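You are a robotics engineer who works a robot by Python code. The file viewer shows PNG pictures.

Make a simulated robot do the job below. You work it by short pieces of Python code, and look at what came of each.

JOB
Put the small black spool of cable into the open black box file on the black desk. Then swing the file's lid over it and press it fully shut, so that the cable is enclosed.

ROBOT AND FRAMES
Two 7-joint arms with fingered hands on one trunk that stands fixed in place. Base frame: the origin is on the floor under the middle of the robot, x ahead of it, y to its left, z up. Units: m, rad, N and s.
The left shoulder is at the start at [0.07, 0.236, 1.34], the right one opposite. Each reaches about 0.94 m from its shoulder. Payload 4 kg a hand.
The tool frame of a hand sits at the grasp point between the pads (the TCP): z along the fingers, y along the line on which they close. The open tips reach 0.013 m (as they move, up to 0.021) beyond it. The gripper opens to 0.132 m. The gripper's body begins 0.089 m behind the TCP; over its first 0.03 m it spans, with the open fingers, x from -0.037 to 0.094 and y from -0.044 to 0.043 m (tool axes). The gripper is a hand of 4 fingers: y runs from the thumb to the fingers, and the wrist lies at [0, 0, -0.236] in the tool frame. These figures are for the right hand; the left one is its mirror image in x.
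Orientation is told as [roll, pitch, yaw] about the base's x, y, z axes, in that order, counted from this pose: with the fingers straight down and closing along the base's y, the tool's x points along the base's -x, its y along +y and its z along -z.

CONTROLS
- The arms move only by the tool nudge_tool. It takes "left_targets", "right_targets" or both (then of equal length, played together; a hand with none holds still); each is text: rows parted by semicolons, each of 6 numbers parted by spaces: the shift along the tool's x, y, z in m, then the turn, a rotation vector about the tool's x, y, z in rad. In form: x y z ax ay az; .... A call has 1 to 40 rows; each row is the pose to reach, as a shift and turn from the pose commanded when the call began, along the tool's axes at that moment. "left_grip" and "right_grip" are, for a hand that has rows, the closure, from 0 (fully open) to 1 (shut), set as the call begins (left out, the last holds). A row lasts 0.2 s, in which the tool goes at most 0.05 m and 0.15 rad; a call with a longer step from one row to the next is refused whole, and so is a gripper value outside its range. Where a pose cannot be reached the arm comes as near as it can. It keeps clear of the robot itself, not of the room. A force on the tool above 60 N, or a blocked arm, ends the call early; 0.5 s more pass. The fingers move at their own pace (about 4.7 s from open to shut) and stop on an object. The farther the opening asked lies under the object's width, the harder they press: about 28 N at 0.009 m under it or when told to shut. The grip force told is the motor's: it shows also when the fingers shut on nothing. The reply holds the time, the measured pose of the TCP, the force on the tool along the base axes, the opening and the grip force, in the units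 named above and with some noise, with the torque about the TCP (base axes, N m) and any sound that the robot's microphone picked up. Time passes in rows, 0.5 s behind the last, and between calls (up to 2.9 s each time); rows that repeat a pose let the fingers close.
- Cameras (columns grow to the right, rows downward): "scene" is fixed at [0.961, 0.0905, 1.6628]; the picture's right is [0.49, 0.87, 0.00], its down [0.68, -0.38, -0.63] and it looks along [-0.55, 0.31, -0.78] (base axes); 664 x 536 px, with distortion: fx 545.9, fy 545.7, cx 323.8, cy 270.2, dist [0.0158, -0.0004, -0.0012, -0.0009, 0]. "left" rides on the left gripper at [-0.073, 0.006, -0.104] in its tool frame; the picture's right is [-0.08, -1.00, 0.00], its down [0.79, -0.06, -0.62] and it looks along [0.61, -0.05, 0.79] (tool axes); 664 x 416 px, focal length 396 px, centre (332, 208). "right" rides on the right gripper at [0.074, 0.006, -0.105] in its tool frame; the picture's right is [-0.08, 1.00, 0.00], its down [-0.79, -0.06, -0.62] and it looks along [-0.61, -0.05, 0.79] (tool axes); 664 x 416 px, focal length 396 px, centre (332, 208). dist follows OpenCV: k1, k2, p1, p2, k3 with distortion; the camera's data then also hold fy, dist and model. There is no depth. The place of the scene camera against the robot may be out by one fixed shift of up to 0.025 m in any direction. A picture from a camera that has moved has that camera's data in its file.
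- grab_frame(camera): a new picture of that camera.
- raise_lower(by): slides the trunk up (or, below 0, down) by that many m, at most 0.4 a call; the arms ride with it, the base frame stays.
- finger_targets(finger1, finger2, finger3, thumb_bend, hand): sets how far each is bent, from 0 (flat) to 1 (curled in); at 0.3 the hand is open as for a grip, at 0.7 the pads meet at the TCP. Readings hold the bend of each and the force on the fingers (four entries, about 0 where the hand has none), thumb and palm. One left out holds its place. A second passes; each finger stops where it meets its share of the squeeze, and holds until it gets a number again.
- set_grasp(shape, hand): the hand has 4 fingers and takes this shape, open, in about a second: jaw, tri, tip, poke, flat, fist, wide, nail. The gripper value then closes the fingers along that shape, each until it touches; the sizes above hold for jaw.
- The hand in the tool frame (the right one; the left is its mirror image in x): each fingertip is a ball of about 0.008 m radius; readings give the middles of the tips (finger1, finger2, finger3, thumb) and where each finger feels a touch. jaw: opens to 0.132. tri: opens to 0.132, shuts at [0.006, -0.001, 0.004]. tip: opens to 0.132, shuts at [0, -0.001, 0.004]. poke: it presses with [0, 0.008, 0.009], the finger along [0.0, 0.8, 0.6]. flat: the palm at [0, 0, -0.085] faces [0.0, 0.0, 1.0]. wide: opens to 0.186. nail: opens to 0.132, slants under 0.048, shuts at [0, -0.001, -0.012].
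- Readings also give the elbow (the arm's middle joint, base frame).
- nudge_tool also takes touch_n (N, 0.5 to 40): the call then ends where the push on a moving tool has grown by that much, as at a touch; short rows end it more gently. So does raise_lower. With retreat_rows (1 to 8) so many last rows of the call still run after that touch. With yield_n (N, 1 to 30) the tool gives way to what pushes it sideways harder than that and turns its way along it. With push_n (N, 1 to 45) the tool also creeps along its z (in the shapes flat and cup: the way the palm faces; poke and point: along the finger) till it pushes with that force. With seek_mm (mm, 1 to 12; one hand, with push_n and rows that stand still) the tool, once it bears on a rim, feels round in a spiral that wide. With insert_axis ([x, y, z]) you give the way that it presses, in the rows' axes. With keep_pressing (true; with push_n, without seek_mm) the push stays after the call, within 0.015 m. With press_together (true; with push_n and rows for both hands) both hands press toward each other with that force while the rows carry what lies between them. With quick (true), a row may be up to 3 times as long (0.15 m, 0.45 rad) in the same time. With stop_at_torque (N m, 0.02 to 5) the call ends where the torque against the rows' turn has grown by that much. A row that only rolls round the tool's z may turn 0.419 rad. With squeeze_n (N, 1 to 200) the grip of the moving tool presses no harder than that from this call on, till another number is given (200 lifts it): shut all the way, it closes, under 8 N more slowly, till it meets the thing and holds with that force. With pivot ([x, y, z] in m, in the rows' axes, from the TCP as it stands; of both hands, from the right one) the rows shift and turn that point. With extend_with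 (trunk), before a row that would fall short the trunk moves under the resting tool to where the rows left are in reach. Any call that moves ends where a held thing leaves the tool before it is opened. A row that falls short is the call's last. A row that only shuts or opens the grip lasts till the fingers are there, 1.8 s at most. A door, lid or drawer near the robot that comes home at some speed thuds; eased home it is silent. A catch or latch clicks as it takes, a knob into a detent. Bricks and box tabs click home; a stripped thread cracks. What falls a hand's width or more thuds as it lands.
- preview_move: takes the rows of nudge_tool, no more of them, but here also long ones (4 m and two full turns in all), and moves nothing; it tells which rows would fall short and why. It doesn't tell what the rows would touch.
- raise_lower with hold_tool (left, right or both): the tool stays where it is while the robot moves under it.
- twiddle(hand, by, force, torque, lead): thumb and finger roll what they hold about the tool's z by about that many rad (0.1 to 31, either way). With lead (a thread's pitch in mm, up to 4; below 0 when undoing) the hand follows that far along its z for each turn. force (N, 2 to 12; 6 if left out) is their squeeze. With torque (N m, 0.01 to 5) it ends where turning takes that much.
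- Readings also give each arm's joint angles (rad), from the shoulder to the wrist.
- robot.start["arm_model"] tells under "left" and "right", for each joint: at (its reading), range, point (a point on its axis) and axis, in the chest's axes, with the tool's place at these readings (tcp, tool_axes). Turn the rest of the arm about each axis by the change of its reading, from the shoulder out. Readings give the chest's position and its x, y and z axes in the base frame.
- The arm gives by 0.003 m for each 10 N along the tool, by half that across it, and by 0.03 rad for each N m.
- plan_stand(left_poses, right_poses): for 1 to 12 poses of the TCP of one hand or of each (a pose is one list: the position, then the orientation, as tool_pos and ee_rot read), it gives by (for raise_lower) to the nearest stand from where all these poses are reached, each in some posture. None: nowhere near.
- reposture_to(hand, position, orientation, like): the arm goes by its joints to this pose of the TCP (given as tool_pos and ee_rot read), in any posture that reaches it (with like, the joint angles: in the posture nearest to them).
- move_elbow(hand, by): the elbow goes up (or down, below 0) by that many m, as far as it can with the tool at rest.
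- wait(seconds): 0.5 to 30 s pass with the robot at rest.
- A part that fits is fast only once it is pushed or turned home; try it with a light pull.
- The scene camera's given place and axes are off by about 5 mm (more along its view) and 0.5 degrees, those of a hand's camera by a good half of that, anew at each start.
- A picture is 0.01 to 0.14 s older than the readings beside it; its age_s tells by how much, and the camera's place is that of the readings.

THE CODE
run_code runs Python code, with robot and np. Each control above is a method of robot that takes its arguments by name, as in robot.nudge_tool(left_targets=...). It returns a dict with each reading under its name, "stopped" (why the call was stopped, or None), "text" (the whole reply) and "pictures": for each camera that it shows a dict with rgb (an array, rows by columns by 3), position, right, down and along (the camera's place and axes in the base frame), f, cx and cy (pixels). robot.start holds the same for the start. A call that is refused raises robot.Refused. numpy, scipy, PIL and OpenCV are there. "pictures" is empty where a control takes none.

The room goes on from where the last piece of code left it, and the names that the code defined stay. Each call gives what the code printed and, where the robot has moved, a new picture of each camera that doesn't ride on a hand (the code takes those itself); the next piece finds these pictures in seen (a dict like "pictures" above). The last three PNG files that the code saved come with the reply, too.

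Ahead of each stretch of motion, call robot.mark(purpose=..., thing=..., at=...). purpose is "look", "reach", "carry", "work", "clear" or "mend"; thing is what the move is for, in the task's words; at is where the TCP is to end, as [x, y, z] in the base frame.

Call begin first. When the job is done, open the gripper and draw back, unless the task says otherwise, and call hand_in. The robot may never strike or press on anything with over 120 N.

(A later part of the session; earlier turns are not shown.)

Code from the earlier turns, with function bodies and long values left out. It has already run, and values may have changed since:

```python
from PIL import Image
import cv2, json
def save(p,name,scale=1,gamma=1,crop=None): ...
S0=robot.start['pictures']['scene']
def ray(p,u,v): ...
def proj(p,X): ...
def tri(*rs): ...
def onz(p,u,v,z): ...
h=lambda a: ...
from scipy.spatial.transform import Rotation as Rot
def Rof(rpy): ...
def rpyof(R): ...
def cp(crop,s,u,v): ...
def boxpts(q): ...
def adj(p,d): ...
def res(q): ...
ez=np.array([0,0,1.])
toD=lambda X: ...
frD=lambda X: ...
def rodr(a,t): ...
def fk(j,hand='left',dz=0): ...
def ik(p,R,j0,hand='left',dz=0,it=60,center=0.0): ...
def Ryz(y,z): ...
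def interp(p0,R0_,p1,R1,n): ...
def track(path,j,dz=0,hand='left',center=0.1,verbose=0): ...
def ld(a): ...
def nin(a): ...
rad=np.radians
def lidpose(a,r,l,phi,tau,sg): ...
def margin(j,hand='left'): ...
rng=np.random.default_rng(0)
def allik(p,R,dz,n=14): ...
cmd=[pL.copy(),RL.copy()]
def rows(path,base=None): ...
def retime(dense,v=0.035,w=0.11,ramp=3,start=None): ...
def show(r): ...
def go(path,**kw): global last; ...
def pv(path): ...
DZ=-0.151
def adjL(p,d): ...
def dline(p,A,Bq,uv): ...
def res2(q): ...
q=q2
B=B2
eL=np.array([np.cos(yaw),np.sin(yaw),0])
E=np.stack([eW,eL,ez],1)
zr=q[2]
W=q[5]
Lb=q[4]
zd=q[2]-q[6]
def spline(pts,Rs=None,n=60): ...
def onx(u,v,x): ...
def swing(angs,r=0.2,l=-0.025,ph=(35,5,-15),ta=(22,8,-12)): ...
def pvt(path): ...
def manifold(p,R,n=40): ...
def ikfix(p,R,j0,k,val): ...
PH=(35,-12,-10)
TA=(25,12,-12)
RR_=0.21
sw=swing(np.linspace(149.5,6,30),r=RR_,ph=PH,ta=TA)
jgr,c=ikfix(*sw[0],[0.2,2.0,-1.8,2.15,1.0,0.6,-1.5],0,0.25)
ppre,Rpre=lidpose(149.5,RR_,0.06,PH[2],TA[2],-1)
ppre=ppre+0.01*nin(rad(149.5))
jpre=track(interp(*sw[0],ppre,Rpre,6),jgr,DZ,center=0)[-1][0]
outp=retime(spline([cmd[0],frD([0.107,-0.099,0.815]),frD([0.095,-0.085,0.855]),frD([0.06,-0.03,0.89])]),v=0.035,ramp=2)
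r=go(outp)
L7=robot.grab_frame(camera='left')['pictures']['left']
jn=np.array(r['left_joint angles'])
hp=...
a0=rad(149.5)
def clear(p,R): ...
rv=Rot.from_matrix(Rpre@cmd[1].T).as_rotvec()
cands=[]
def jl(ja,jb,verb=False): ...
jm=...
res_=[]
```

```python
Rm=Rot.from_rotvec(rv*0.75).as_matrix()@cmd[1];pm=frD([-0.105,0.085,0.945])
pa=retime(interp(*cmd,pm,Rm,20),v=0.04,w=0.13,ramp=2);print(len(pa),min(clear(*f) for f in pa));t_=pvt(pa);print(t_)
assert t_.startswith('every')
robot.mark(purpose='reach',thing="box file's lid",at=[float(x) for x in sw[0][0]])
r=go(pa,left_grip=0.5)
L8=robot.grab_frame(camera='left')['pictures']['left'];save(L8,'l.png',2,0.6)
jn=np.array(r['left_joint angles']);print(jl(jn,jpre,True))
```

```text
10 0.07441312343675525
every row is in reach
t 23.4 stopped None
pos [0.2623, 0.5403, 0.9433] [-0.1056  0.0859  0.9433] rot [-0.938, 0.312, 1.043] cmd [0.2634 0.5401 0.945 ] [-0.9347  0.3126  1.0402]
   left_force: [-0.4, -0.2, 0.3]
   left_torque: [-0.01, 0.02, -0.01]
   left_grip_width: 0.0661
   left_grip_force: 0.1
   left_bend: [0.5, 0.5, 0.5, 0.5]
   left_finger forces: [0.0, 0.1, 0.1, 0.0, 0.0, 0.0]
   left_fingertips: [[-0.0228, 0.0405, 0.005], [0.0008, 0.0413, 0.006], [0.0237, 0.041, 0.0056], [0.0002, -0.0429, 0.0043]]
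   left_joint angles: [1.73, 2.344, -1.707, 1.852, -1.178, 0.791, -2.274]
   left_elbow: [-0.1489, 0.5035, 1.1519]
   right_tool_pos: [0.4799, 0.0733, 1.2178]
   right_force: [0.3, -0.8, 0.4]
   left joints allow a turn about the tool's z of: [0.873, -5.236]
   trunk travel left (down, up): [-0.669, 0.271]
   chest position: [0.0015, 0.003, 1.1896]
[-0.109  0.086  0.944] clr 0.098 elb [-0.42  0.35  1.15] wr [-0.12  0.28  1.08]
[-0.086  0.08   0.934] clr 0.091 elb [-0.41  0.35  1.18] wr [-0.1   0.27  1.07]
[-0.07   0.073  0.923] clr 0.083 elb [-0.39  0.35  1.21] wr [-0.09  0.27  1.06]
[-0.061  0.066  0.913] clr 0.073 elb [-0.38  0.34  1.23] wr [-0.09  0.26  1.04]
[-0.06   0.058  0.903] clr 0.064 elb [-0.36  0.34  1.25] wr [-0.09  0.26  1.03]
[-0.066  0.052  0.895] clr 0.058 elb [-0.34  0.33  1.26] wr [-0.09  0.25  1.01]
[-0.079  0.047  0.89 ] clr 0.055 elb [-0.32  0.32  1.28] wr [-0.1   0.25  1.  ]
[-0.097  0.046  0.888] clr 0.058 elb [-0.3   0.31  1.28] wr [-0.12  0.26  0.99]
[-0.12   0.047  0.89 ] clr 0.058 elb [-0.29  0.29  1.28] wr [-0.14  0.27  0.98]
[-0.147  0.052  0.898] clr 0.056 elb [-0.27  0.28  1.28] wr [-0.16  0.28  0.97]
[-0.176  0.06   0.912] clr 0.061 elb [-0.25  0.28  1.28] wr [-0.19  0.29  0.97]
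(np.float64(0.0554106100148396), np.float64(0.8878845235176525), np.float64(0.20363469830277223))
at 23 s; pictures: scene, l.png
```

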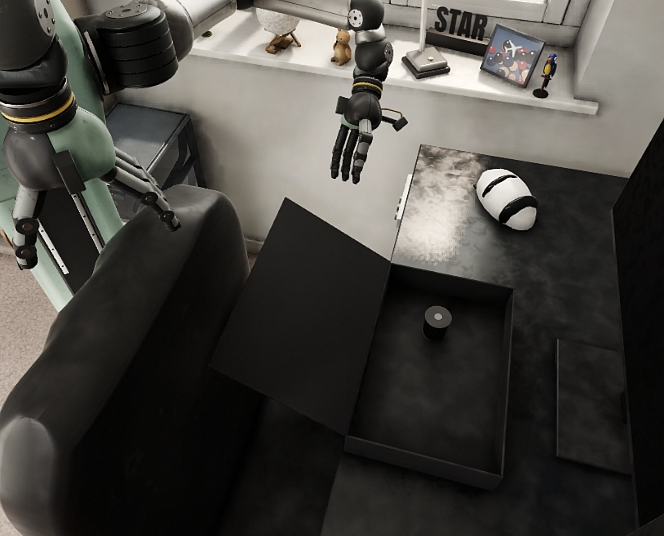

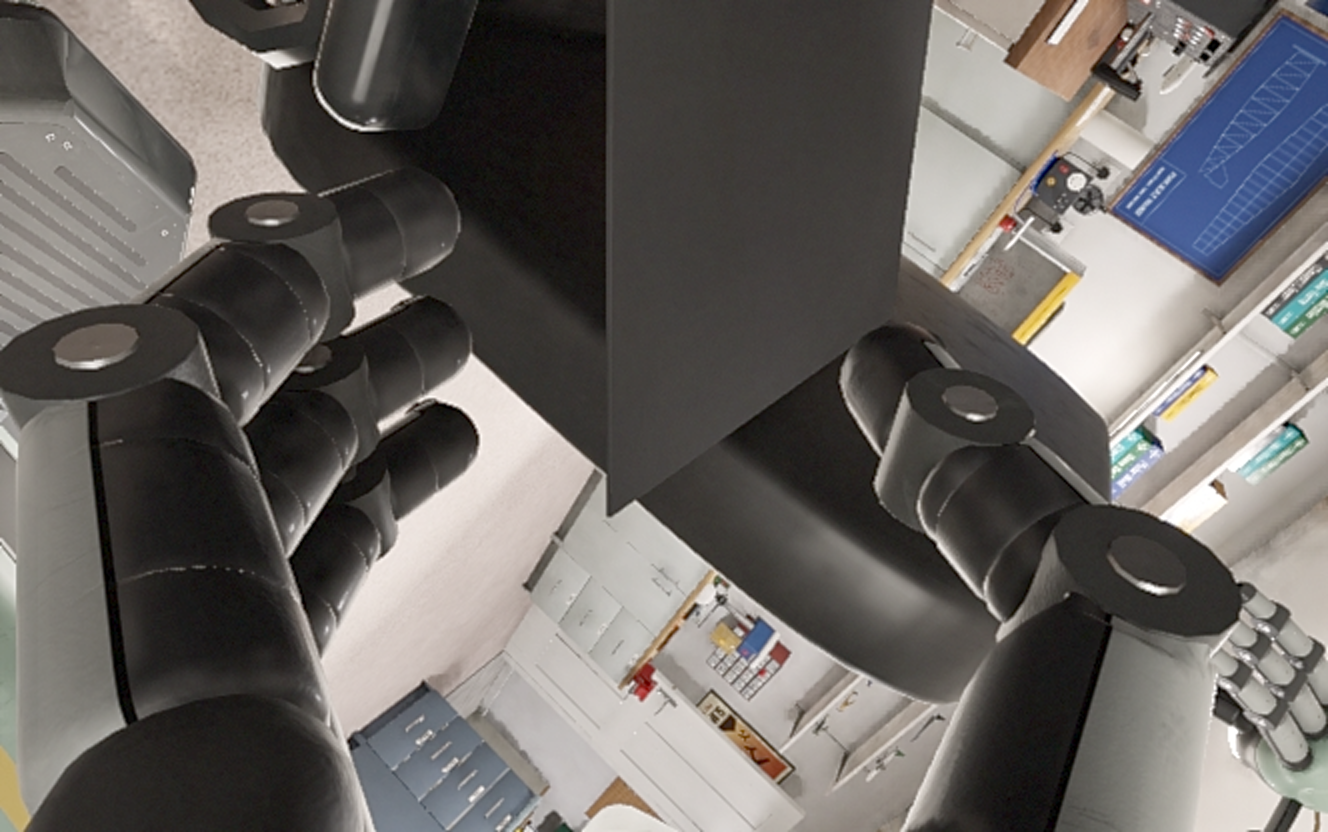

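```python
print((proj(adjL(L8,q[14:20]),[B['lf'],B['ln']])+.5)*2)
r=robot.reposture_to(hand='left',position=[float(x) for x in ppre],orientation=[float(x) for x in rpyof(Rpre)],like=[float(x) for x in jpre])
cmd[:]=[ppre.copy(),Rpre.copy()];show(r)
L9=robot.grab_frame(camera='left')['pictures']['left'];save(L9,'l.png',2,0.6)
print((proj(adjL(L9,q[14:20]),[B['lf'],B['ln']])+.5)*2)
print(pvt(sw))
```

```text
[[605.1129 517.9546]
 [893.3389 311.9894]]
t 27.1 stopped None
pos [0.2305, 0.4725, 0.9136] [-0.1761  0.0606  0.9136] rot [-1.26, 0.525, 0.993] cmd [0.2311 0.4722 0.9123] [-1.2594  0.5234  0.9892]
   left_force: [0.4, 0.1, 0.2]
   left_torque: [0.01, -0.02, -0.01]
   left_grip_width: 0.0661
   left_grip_force: 0.0
   left_bend: [0.5, 0.5, 0.5, 0.5]
   left_finger forces: [0.1, 0.0, 0.1, 0.1, 0.1, 0.1]
   left_fingertips: [[-0.0228, 0.0405, 0.005], [0.0008, 0.0413, 0.006], [0.0237, 0.041, 0.0056], [0.0002, -0.0429, 0.0043]]
   left_joint angles: [0.387, 1.962, -2.059, 1.88, 1.272, 0.89, -1.285]
   left_elbow: [0.0142, 0.5669, 1.2865]
   right_tool_pos: [0.4798, 0.0732, 1.2179]
   right_force: [-0.2, -0.7, -0.1]
   trunk travel left (down, up): [-0.669, 0.271]
   chest position: [0.0024, 0.0035, 1.1889]
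[[662.5582 412.3114]
 [771.1385 166.1373]]
every row is in reach
at 27 s; pictures: scene, l.png
```

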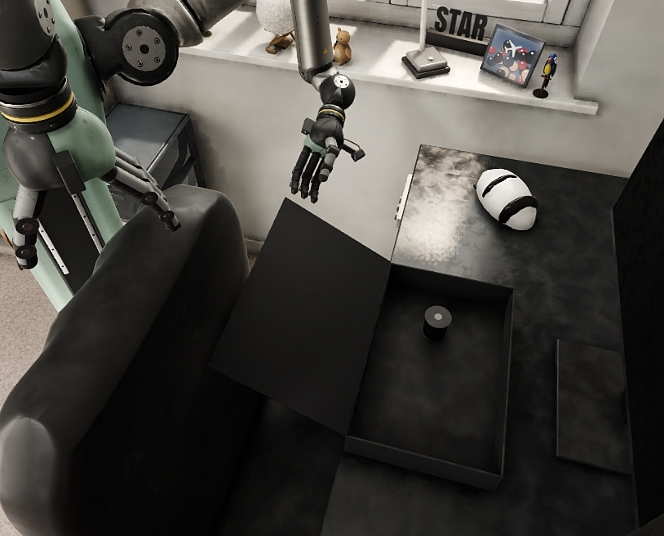

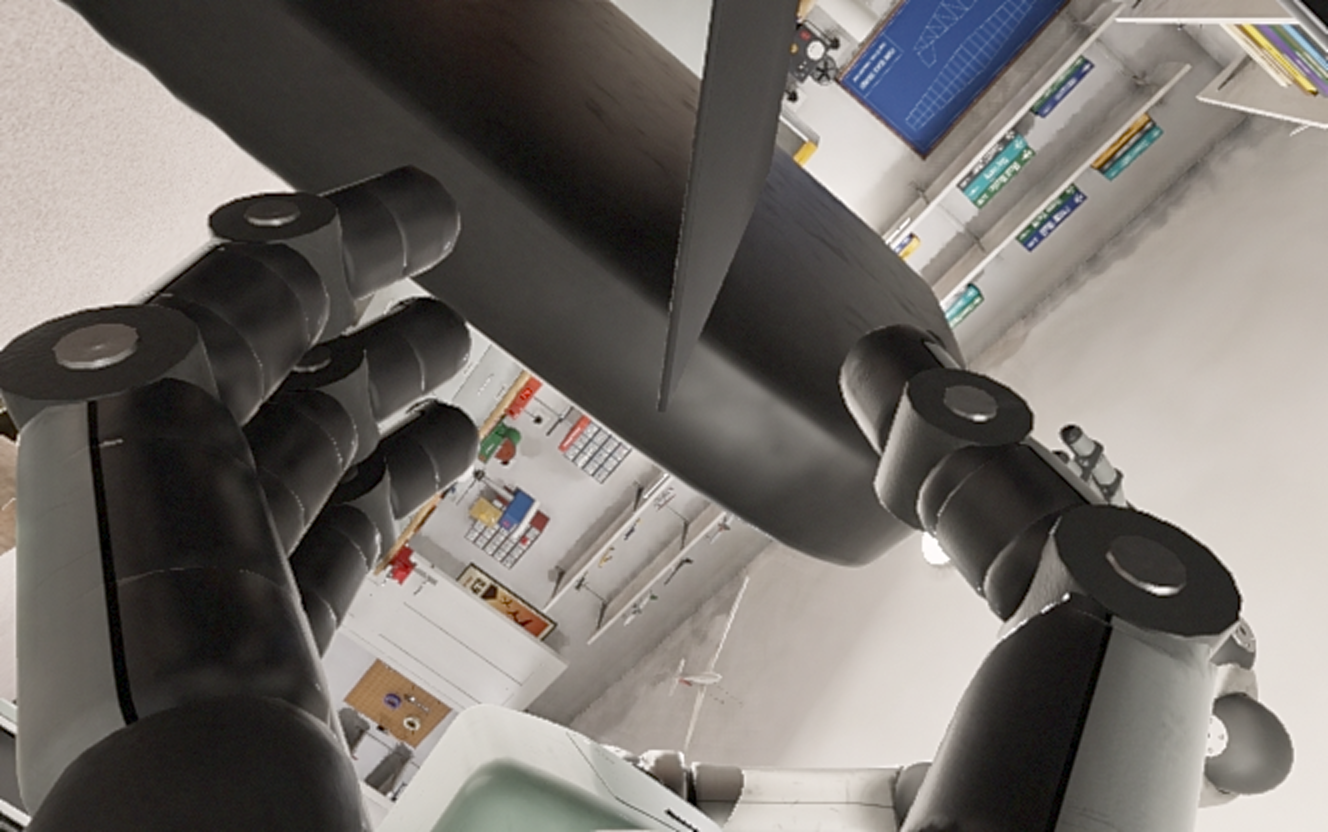

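```python
PH=(30,-12,-10)
sw=swing(np.linspace(149.5,8,60),r=RR_,ph=PH,ta=TA)
cam=np.array([[x,y,z] for x in(-0.105,-0.06) for y in(-0.02,0.03) for z in(-0.135,-0.089)])
for a,(p,R) in list(zip(np.linspace(149.5,8,60),sw))[3::8]:
    pts=p+cam@R.T;l_=toD(pts)[:,1];n=(pts-frD([0,0,zr]))@nin(rad(a));print(round(a),'cam min l %.3f'%l_.min(),'n there',np.round(n[l_<0.015],3))
t_=pvt(sw[::2]+[sw[-1]]);print(t_);assert t_.startswith('every')
pa=retime(interp(*cmd,*sw[0],20),v=0.02,ramp=2)
r=go(pa+[pa[-1]],left_grip=0.88)
L10=robot.grab_frame(camera='left')['pictures']['left'];save(L10,'l.png',2,0.6)
```

```text
142 cam min l 0.070 n there []
123 cam min l 0.074 n there []
104 cam min l 0.070 n there []
85 cam min l 0.065 n there []
66 cam min l 0.058 n there []
46 cam min l 0.045 n there []
27 cam min l 0.018 n there []
8 cam min l -0.015 n there [-0.019 -0.065 -0.065]
every row is in reach
t 29.0 stopped None
pos [0.2878, 0.4082, 0.9036] [-0.1812 -0.0254  0.9036] rot [-1.259, 0.525, 0.99] cmd [0.2877 0.4086 0.9036] [-1.2594  0.5234  0.9892]
   left_force: [-0.7, 1.1, 0.5]
   left_torque: [-0.01, -0.01, 0.03]
   left_grip_width: 0.0186
   left_grip_force: 6.1
   left_bend: [0.65, 0.66, 0.66, 0.64]
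   left_finger forces: [0.0, 0.1, 0.0, 0.0, 0.1, 0.0]
   left_fingertips: [[-0.0227, 0.0159, 0.0051], [-0.0002, 0.0158, 0.0051], [0.0229, 0.0141, 0.0052], [0.0, -0.0176, 0.0031]]
   left_joint angles: [0.293, 1.962, -1.824, 2.093, 1.002, 0.724, -1.491]
   left_elbow: [0.0328, 0.5677, 1.2897]
   right_tool_pos: [0.4798, 0.0731, 1.2179]
   right_force: [-0.6, -0.7, -0.6]
   left joints allow a turn about the tool's z of: [1.571, -4.538]
   trunk travel left (down, up): [-0.669, 0.271]
   chest position: [0.0026, 0.0033, 1.1889]
at 29 s; pictures: scene, l.png
```

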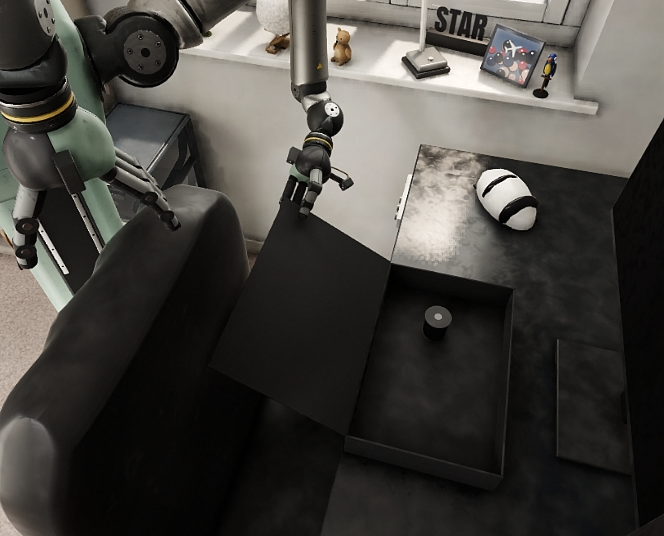

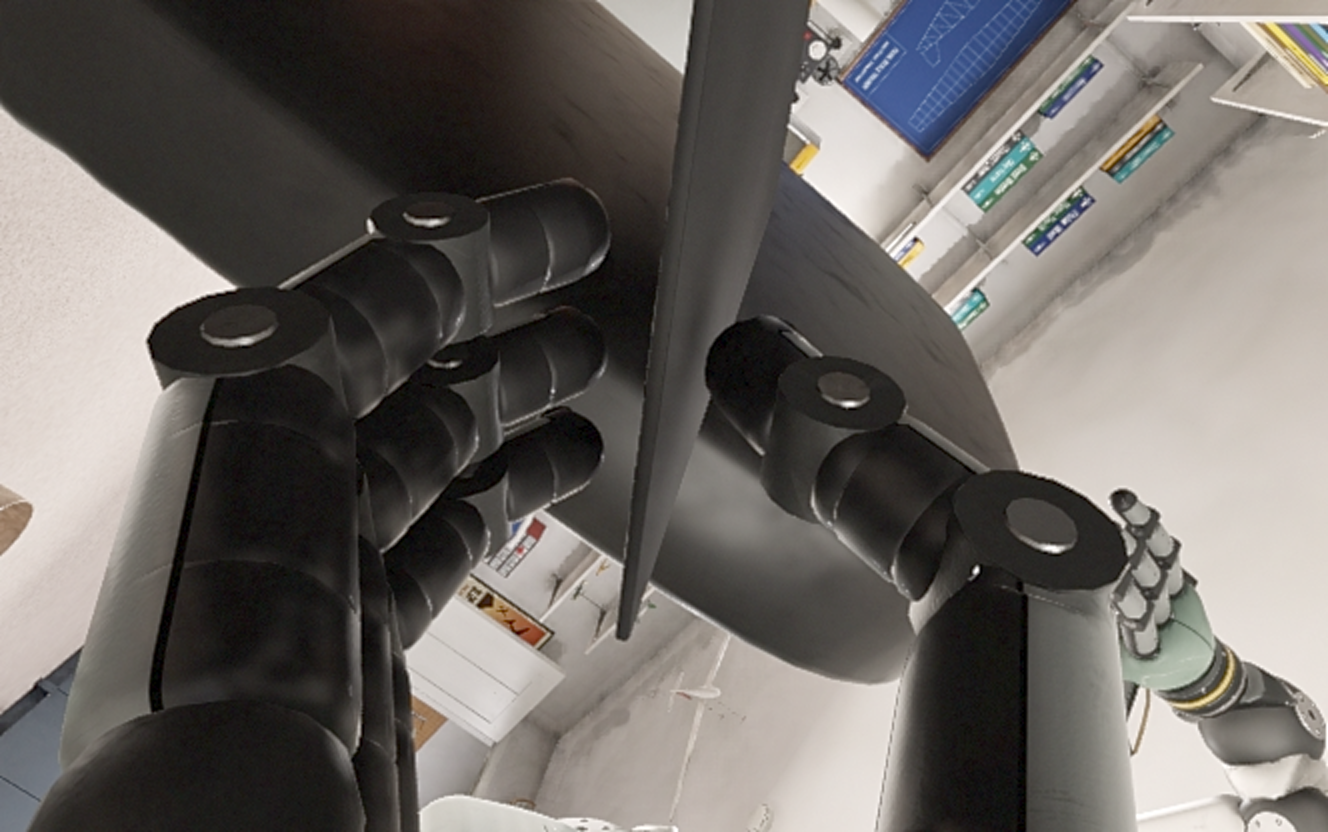

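```python
robot.mark(purpose='work',thing="box file's lid",at=[float(x) for x in sw[-1][0]])
pa=retime(swing(np.linspace(149.5,65,50)[1:],r=RR_,ph=PH,ta=TA),v=0.018,w=0.1,ramp=3);print(len(pa))
r=go(pa)
L11=robot.grab_frame(camera='left')['pictures']['left'];save(L11,'l.png',2,0.6)
```

```text
20
t 33.4 stopped None
pos [0.4786, 0.6003, 0.989] [ 0.0896 -0.025   0.989 ] rot [1.009, 1.116, -2.642] cmd [0.4781 0.5997 0.9874] [ 0.9985  1.1174 -2.6485]
   left_force: [0.3, -0.3, -0.2]
   left_torque: [-0.02, -0.02, 0.02]
   left_grip_width: 0.016
   left_grip_force: 0.0
   left_bend: [0.65, 0.66, 0.65, 0.65]
   left_finger forces: [0.1, 0.1, 0.0, 0.0, 0.3, 0.1]
   left_fingertips: [[-0.0227, 0.0159, 0.0062], [-0.0002, 0.0158, 0.0051], [0.0232, 0.0157, 0.0052], [0.0, -0.0176, 0.0031]]
   left_joint angles: [0.707, 1.841, -1.524, 1.508, 0.702, 0.805, 0.506]
   left_elbow: [0.0305, 0.5754, 1.2421]
   right_tool_pos: [0.48, 0.0732, 1.2179]
   right_force: [-0.4, 0.1, 0.1]
   left joints allow a turn about the tool's z of: [3.84, -3.665]
   trunk travel left (down, up): [-0.669, 0.271]
   chest position: [0.0037, 0.0033, 1.1895]
at 33 s; pictures: scene, l.png
```

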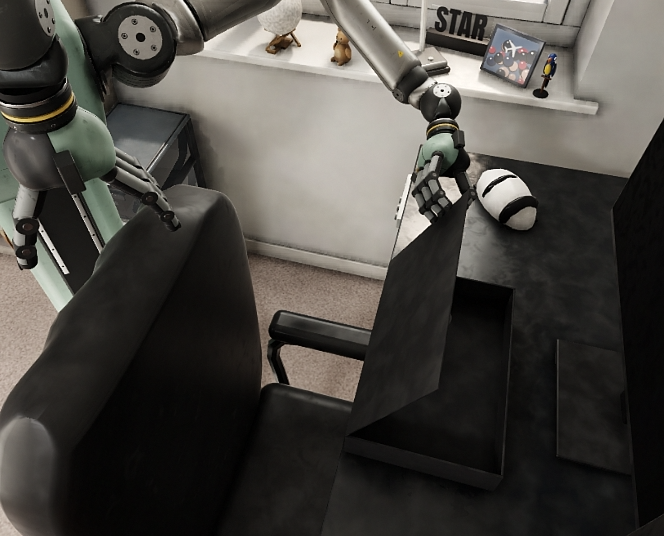

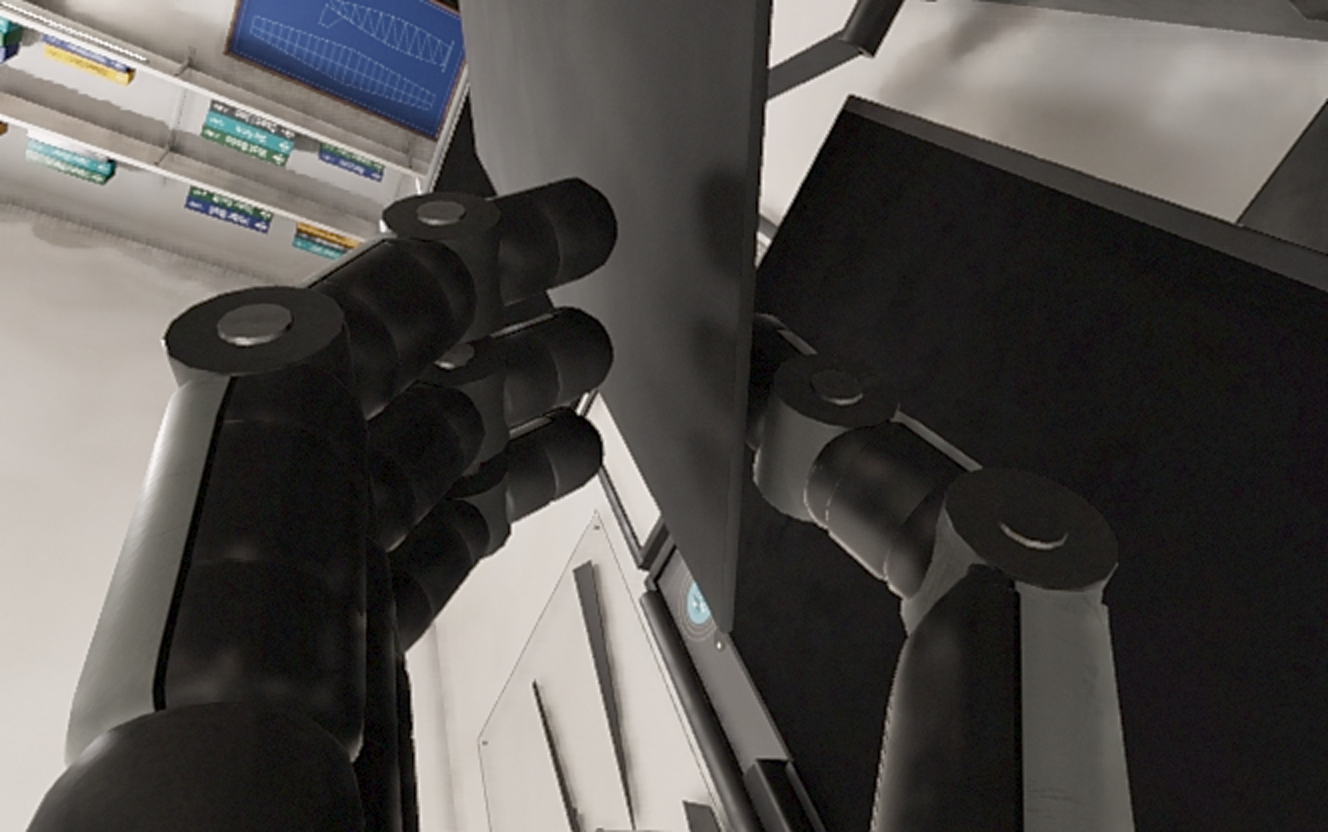

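```python
pa=retime(swing(np.linspace(65,10,40)[1:],r=RR_,ph=PH,ta=TA),v=0.018,w=0.1,ramp=3);print(len(pa))
t_=pvt(pa);print(t_);assert t_.startswith('every')
r=go(pa)
L12=robot.grab_frame(camera='left')['pictures']['left'];save(L12,'l.png',2,0.5)
S12=robot.grab_frame(camera='scene')['pictures']['scene'];save(S12,'s.png',4,0.5,(330,170,570,500))
```

```text
14
every row is in reach
t 36.5 stopped None
pos [0.5611, 0.6848, 0.8336] [ 0.2076 -0.0238  0.8336] rot [1.217, 0.152, -1.882] cmd [0.5614 0.6834 0.8335] [ 1.2151  0.1557 -1.8807]
   left_force: [-0.5, -0.2, -0.7]
   left_torque: [-0.01, 0.06, -0.04]
   left_grip_width: 0.0161
   left_grip_force: 0.1
   left_bend: [0.65, 0.66, 0.65, 0.65]
   left_finger forces: [0.1, 0.0, 0.0, 0.0, 0.4, 0.0]
   left_fingertips: [[-0.0227, 0.0159, 0.0062], [-0.0002, 0.0158, 0.0051], [0.0232, 0.0157, 0.0052], [0.0001, -0.0183, 0.0041]]
   left_touch: [-, -, -, [-0.0008, -0.0094, 0.0001]]
   left_joint angles: [0.702, 1.428, -1.618, 1.028, 0.658, 0.564, 1.569]
   left_elbow: [0.1207, 0.5737, 1.1271]
   right_tool_pos: [0.4802, 0.0733, 1.218]
   right_force: [0.0, 0.0, -0.5]
   left joints allow a turn about the tool's z of: [4.887, -1.571]
   trunk travel left (down, up): [-0.669, 0.271]
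   chest position: [0.0042, 0.0034, 1.1895]
at 37 s; pictures: scene, l.png, s.png
```

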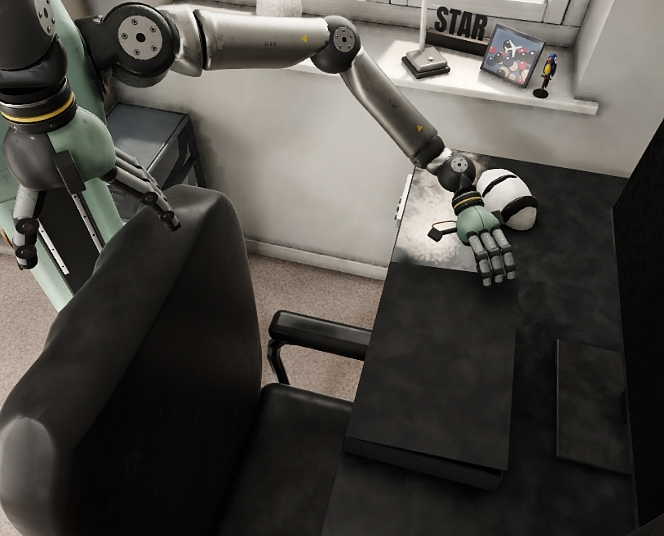

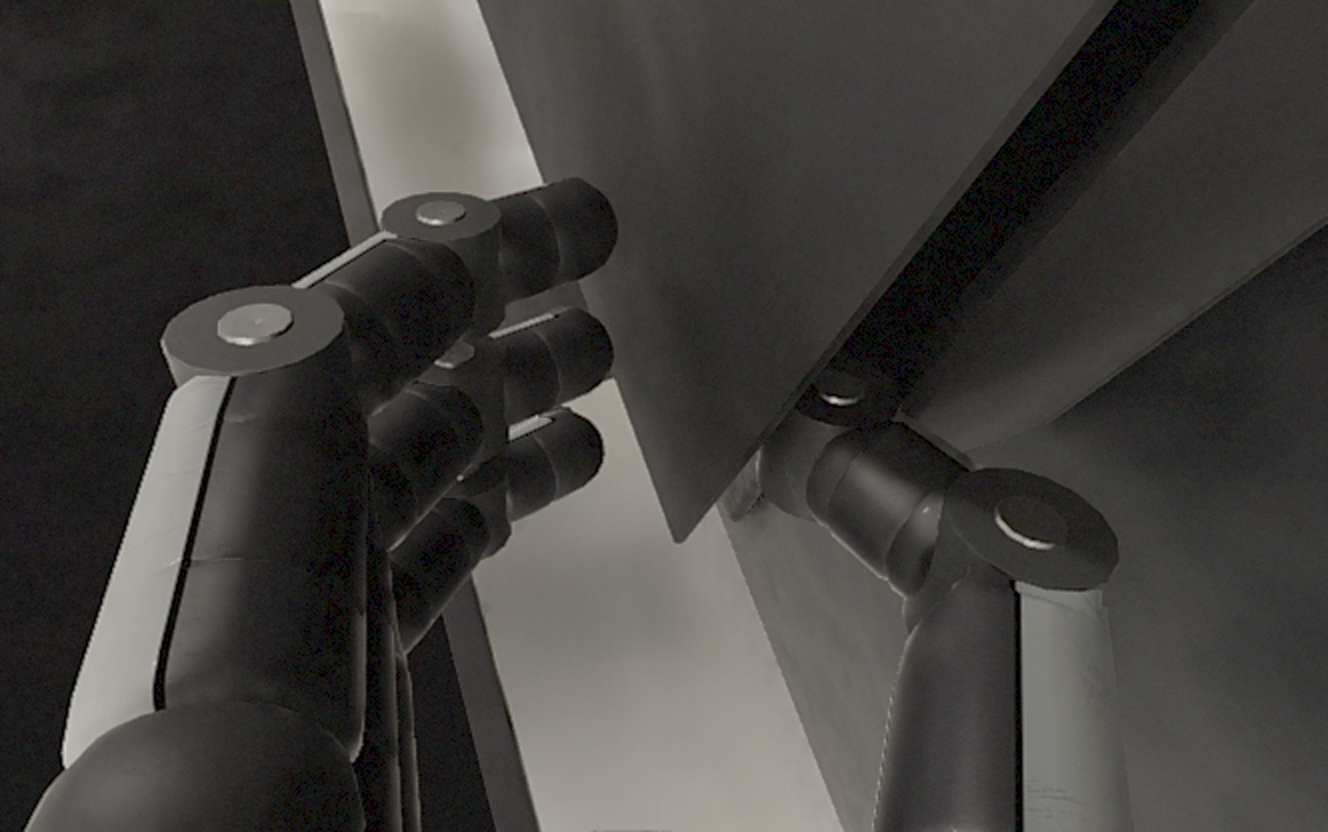

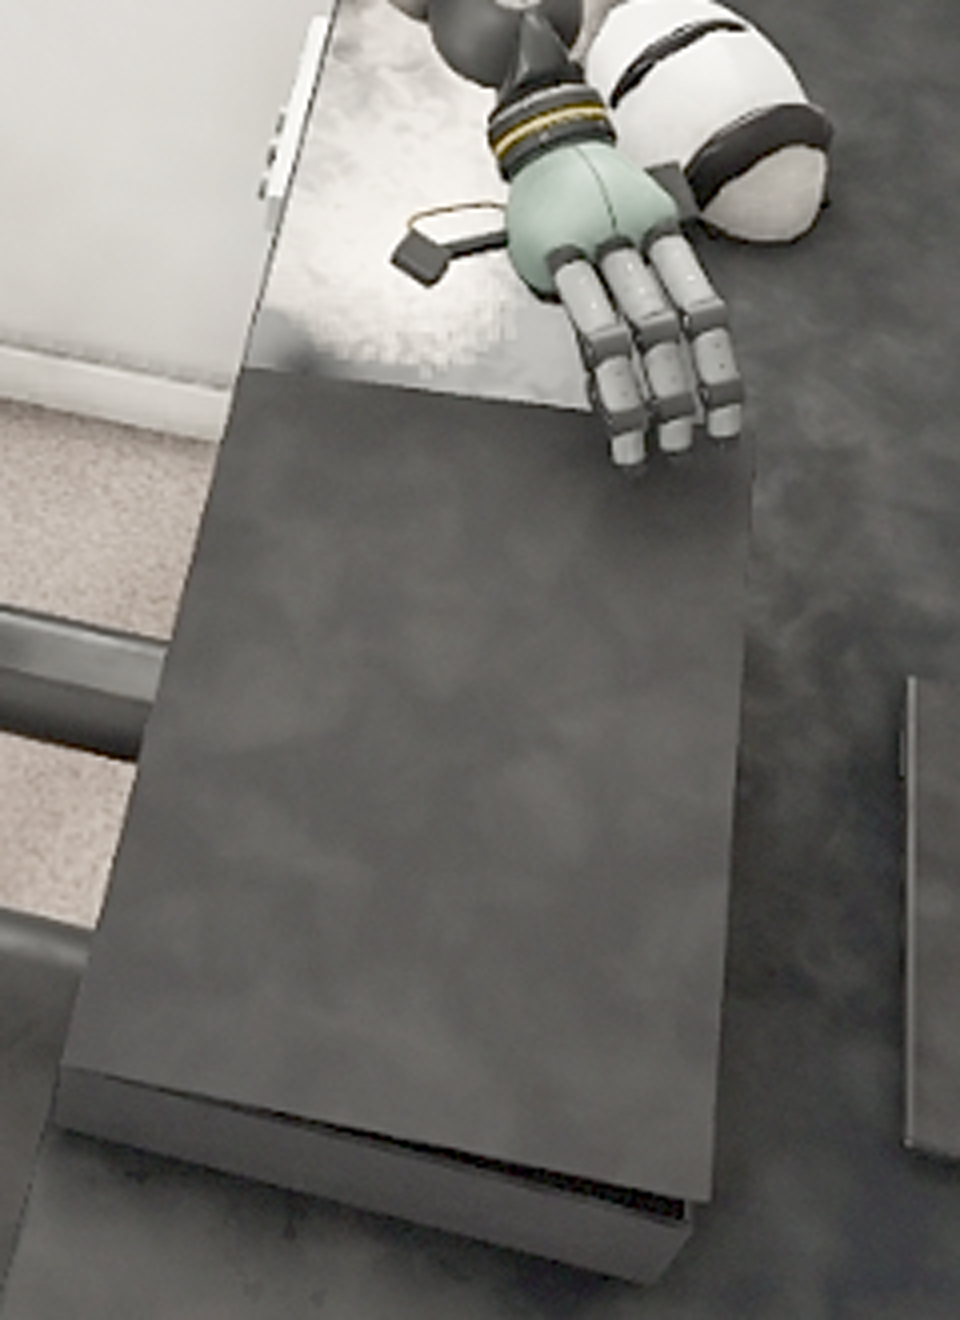

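```python
def overlay(p,lines,name,s=2,g=0.45):
    im=cv2.resize((255*(p['rgb']/255.)**g).astype(np.uint8),None,fx=s,fy=s,interpolation=cv2.INTER_CUBIC)
    for A,Bq,col in lines:
        P=np.linspace(A,Bq,26);P=P[(P-p['position'])@p['along']>0.02]
        if len(P):
            for u,v in proj(p,P):
                if abs(u)<3000 and abs(v)<3000:cv2.circle(im,(int((u+.5)*s),int((v+.5)*s)),2,col,-1)
    Image.fromarray(im).save(name)
C=adjL(L12,q[14:20])
overlay(C,[(B['hf'],B['ff'],(255,0,0)),(B['hf']-q[6]*ez,B['ff']-q[6]*ez,(0,255,0)),(B['hf'],B['hf']+W*ld(rad(7.5)),(0,128,255))],'a.png')
Rn=Rof(r['left_ee_rot']);print(toD(np.array(r['left_tool_pos'])+np.array(r['left_fingertips'])@Rn.T))
```

```text
[[ 0.1911 -0.045   0.8428]
 [ 0.2104 -0.0339  0.8465]
 [ 0.231  -0.0234  0.8499]
 [ 0.2091 -0.0202  0.8152]]
at 37 s; pictures: a.png
```

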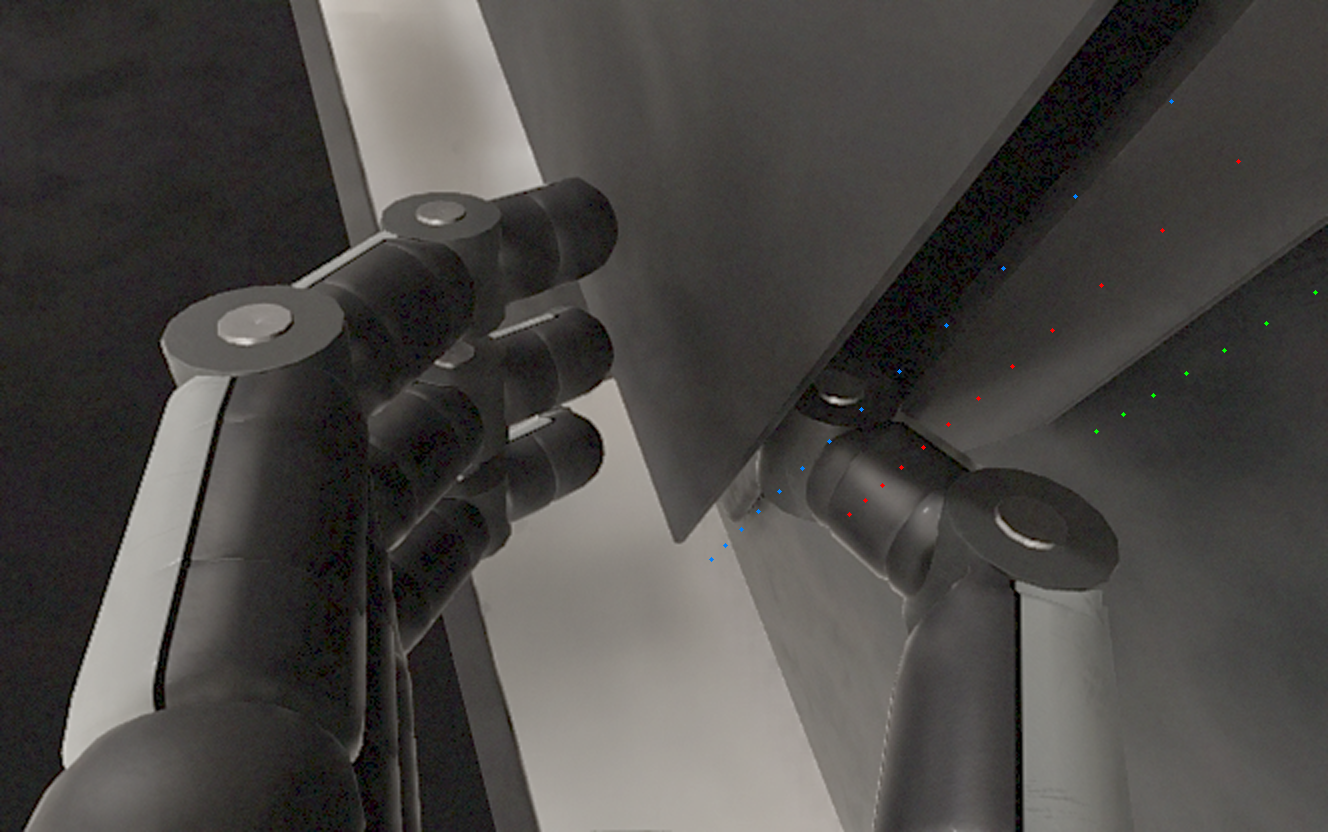

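```python
print('cam',toD(C['position']))
for nm,pts,z in(('bottom',[(1326,224),(1062,418)],zd),('rim outer',[(1255,0),(905,405)],zr),('rim inner',[(1200,0),(900,350)],zr)):
    print(nm,[toD(onz(C,h(u),h(v),z)) for u,v in pts],[toD(onz(L12,h(u),h(v),z)) for u,v in pts])
print('lid corner',toD(onz(C,h(684),h(541),0.829)),toD(onz(C,h(1116),h(0),0.814)))
a=S0['rgb'].astype(float).mean(2);b=S12['rgb'].astype(float).mean(2)
cr=(slice(415,505),slice(325,525))
f=lambda x:cv2.resize(np.clip(x[cr]*5,0,255).astype(np.uint8),None,fx=6,fy=6,interpolation=cv2.INTER_CUBIC)
Image.fromarray(np.vstack([f(a),f(b)])).save('a.png')
overlay(adjL(L11,q[14:20]),[(B['hf'],B['hf']+W*ld(rad(62.8)),(0,128,255))],'b.png')
overlay(adjL(L7,q[14:20]),[(B['hf'],B['ff'],(255,0,0)),(B['hf'],B['hn'],(255,0,0)),(B['hf'],B['lf'],(0,128,255))],'c.png')
```

```text
cam [0.0901 0.0269 0.866 ]
bottom [array([ 0.1822, -0.0079,  0.732 ]), array([ 0.2581, -0.007 ,  0.732 ])] [array([ 0.1835, -0.0081,  0.732 ]), array([ 0.2572, -0.0072,  0.732 ])]
rim outer [array([ 0.1312, -0.0092,  0.7971]), array([ 0.2093, -0.0077,  0.7971])] [array([ 0.1329, -0.0085,  0.7971]), array([ 0.2065, -0.0071,  0.7971])]
rim inner [array([ 0.1343, -0.0132,  0.7971]), array([ 0.2027, -0.0152,  0.7971])] [array([ 0.1359, -0.0122,  0.7971]), array([ 0.2003, -0.0142,  0.7971])]
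lid corner [ 0.2704 -0.0098  0.829 ] [ 0.1278 -0.0088  0.814 ]
at 37 s; pictures: a.png, b.png, c.png
```

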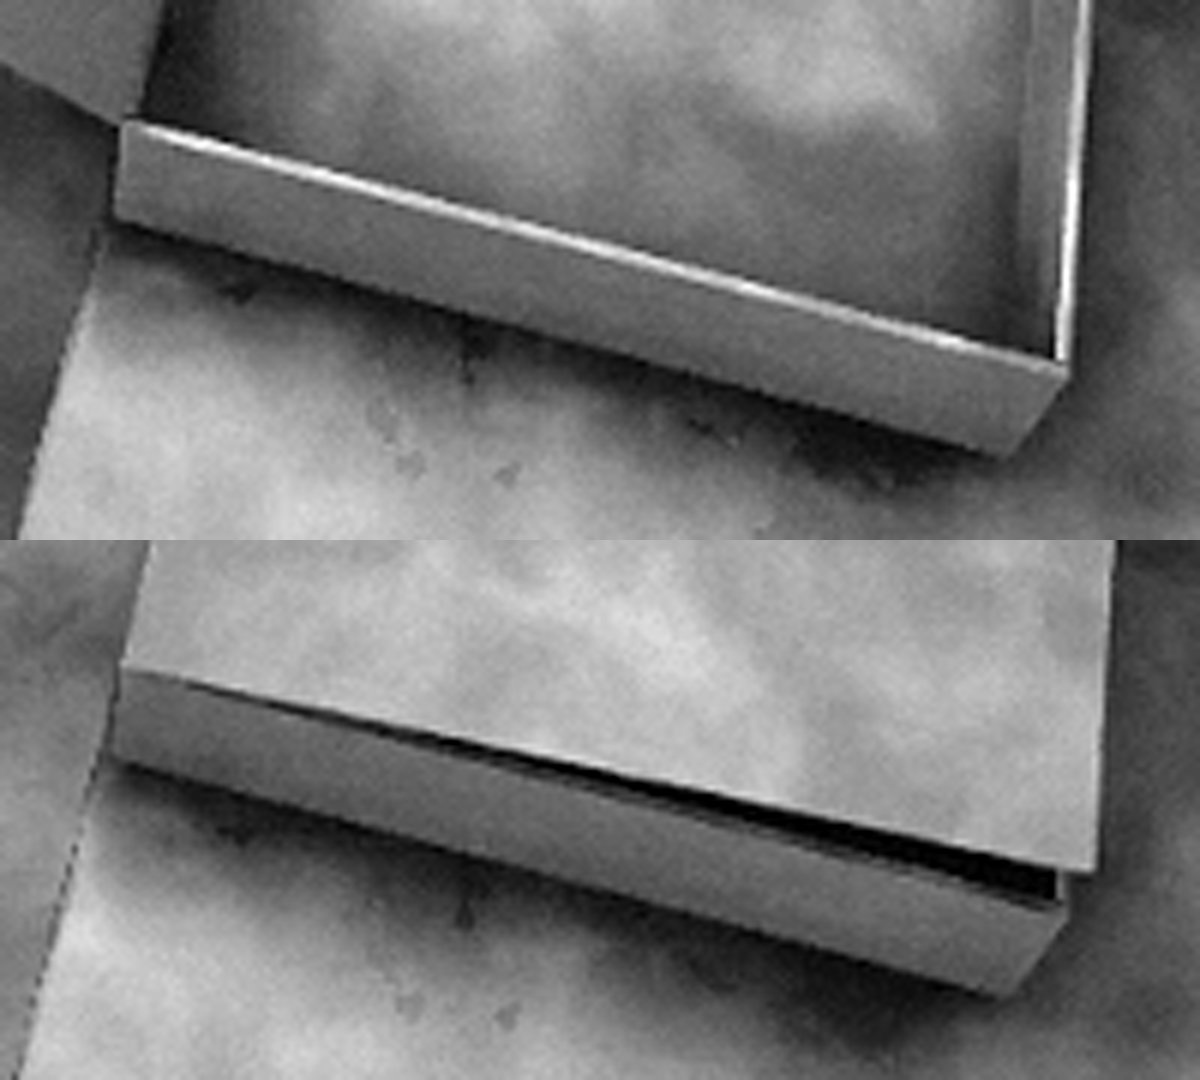

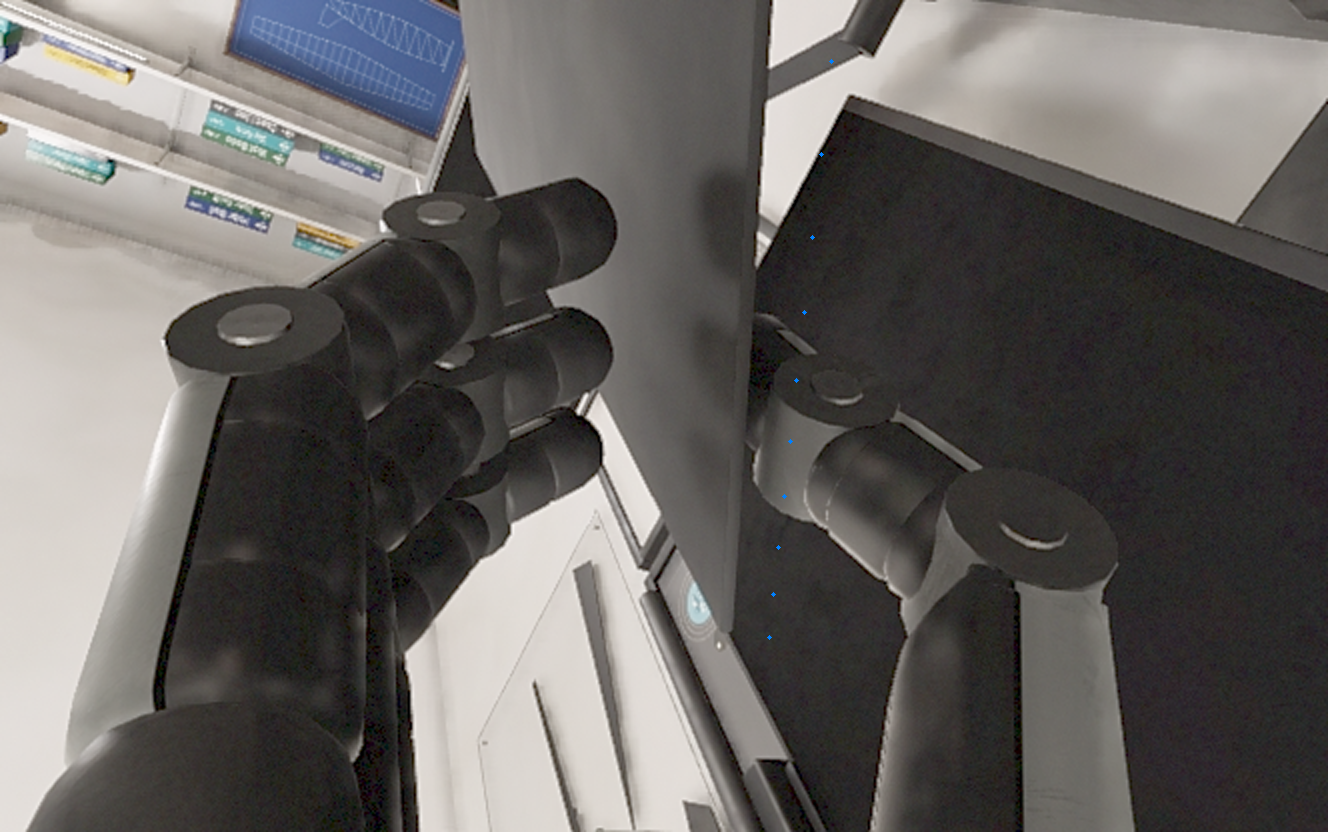

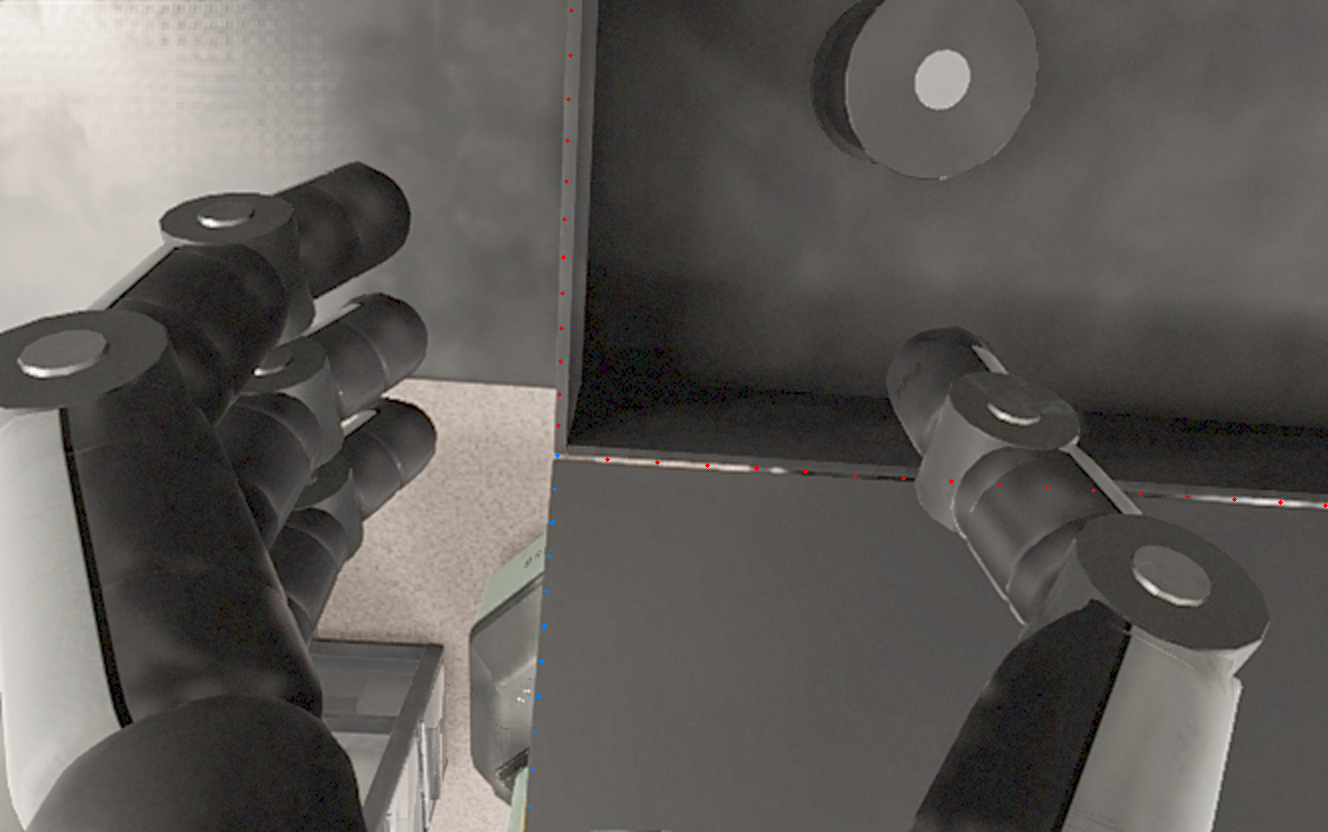

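```python
c0=cmd[0].copy();Rc0=cmd[1].copy()
off=[(0.003,-0.001),(0.007,-0.002),(0.011,-0.0035),(0.014,-0.005),(0.0165,-0.006),(0.019,-0.007),(0.021,-0.008),(0.023,-0.009),(0.025,-0.010),(0.028,-0.011),(0.033,-0.011)]
r=go([(c0+a*eL+b*ez,Rc0) for a,b in off])
L13=robot.grab_frame(camera='left')['pictures']['left'];save(L13,'l.png',2,0.5)
S13=robot.grab_frame(camera='scene')['pictures']['scene'];save(S13,'s.png',4,0.5,(330,170,570,500))
```

```text
t 39.2 stopped None
pos [0.539, 0.7052, 0.8234] [0.2065 0.0063 0.8234] rot [1.216, 0.154, -1.882] cmd [0.538  0.7066 0.8225] [ 1.2151  0.1557 -1.8807]
   left_force: [-0.5, 0.0, -0.2]
   left_torque: [0.01, 0.01, -0.02]
   left_grip_width: 0.0165
   left_grip_force: 0.0
   left_bend: [0.65, 0.66, 0.65, 0.65]
   left_finger forces: [0.1, 0.0, 0.1, 0.0, 0.1, 0.0]
   left_fingertips: [[-0.0227, 0.0159, 0.0062], [-0.0002, 0.0158, 0.0051], [0.0232, 0.0157, 0.0052], [0.0005, -0.019, 0.0043]]
   left_joint angles: [0.588, 1.386, -1.585, 0.885, 0.791, 0.62, 1.676]
   left_elbow: [0.1225, 0.572, 1.1122]
   right_tool_pos: [0.4801, 0.0732, 1.2179]
   right_force: [0.3, 0.3, -0.7]
   left joints allow a turn about the tool's z of: [5.236, -1.396]
   trunk travel left (down, up): [-0.669, 0.271]
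   chest position: [0.004, 0.0034, 1.1895]
   heard: thud
at 39 s; pictures: scene, l.png, s.png
```

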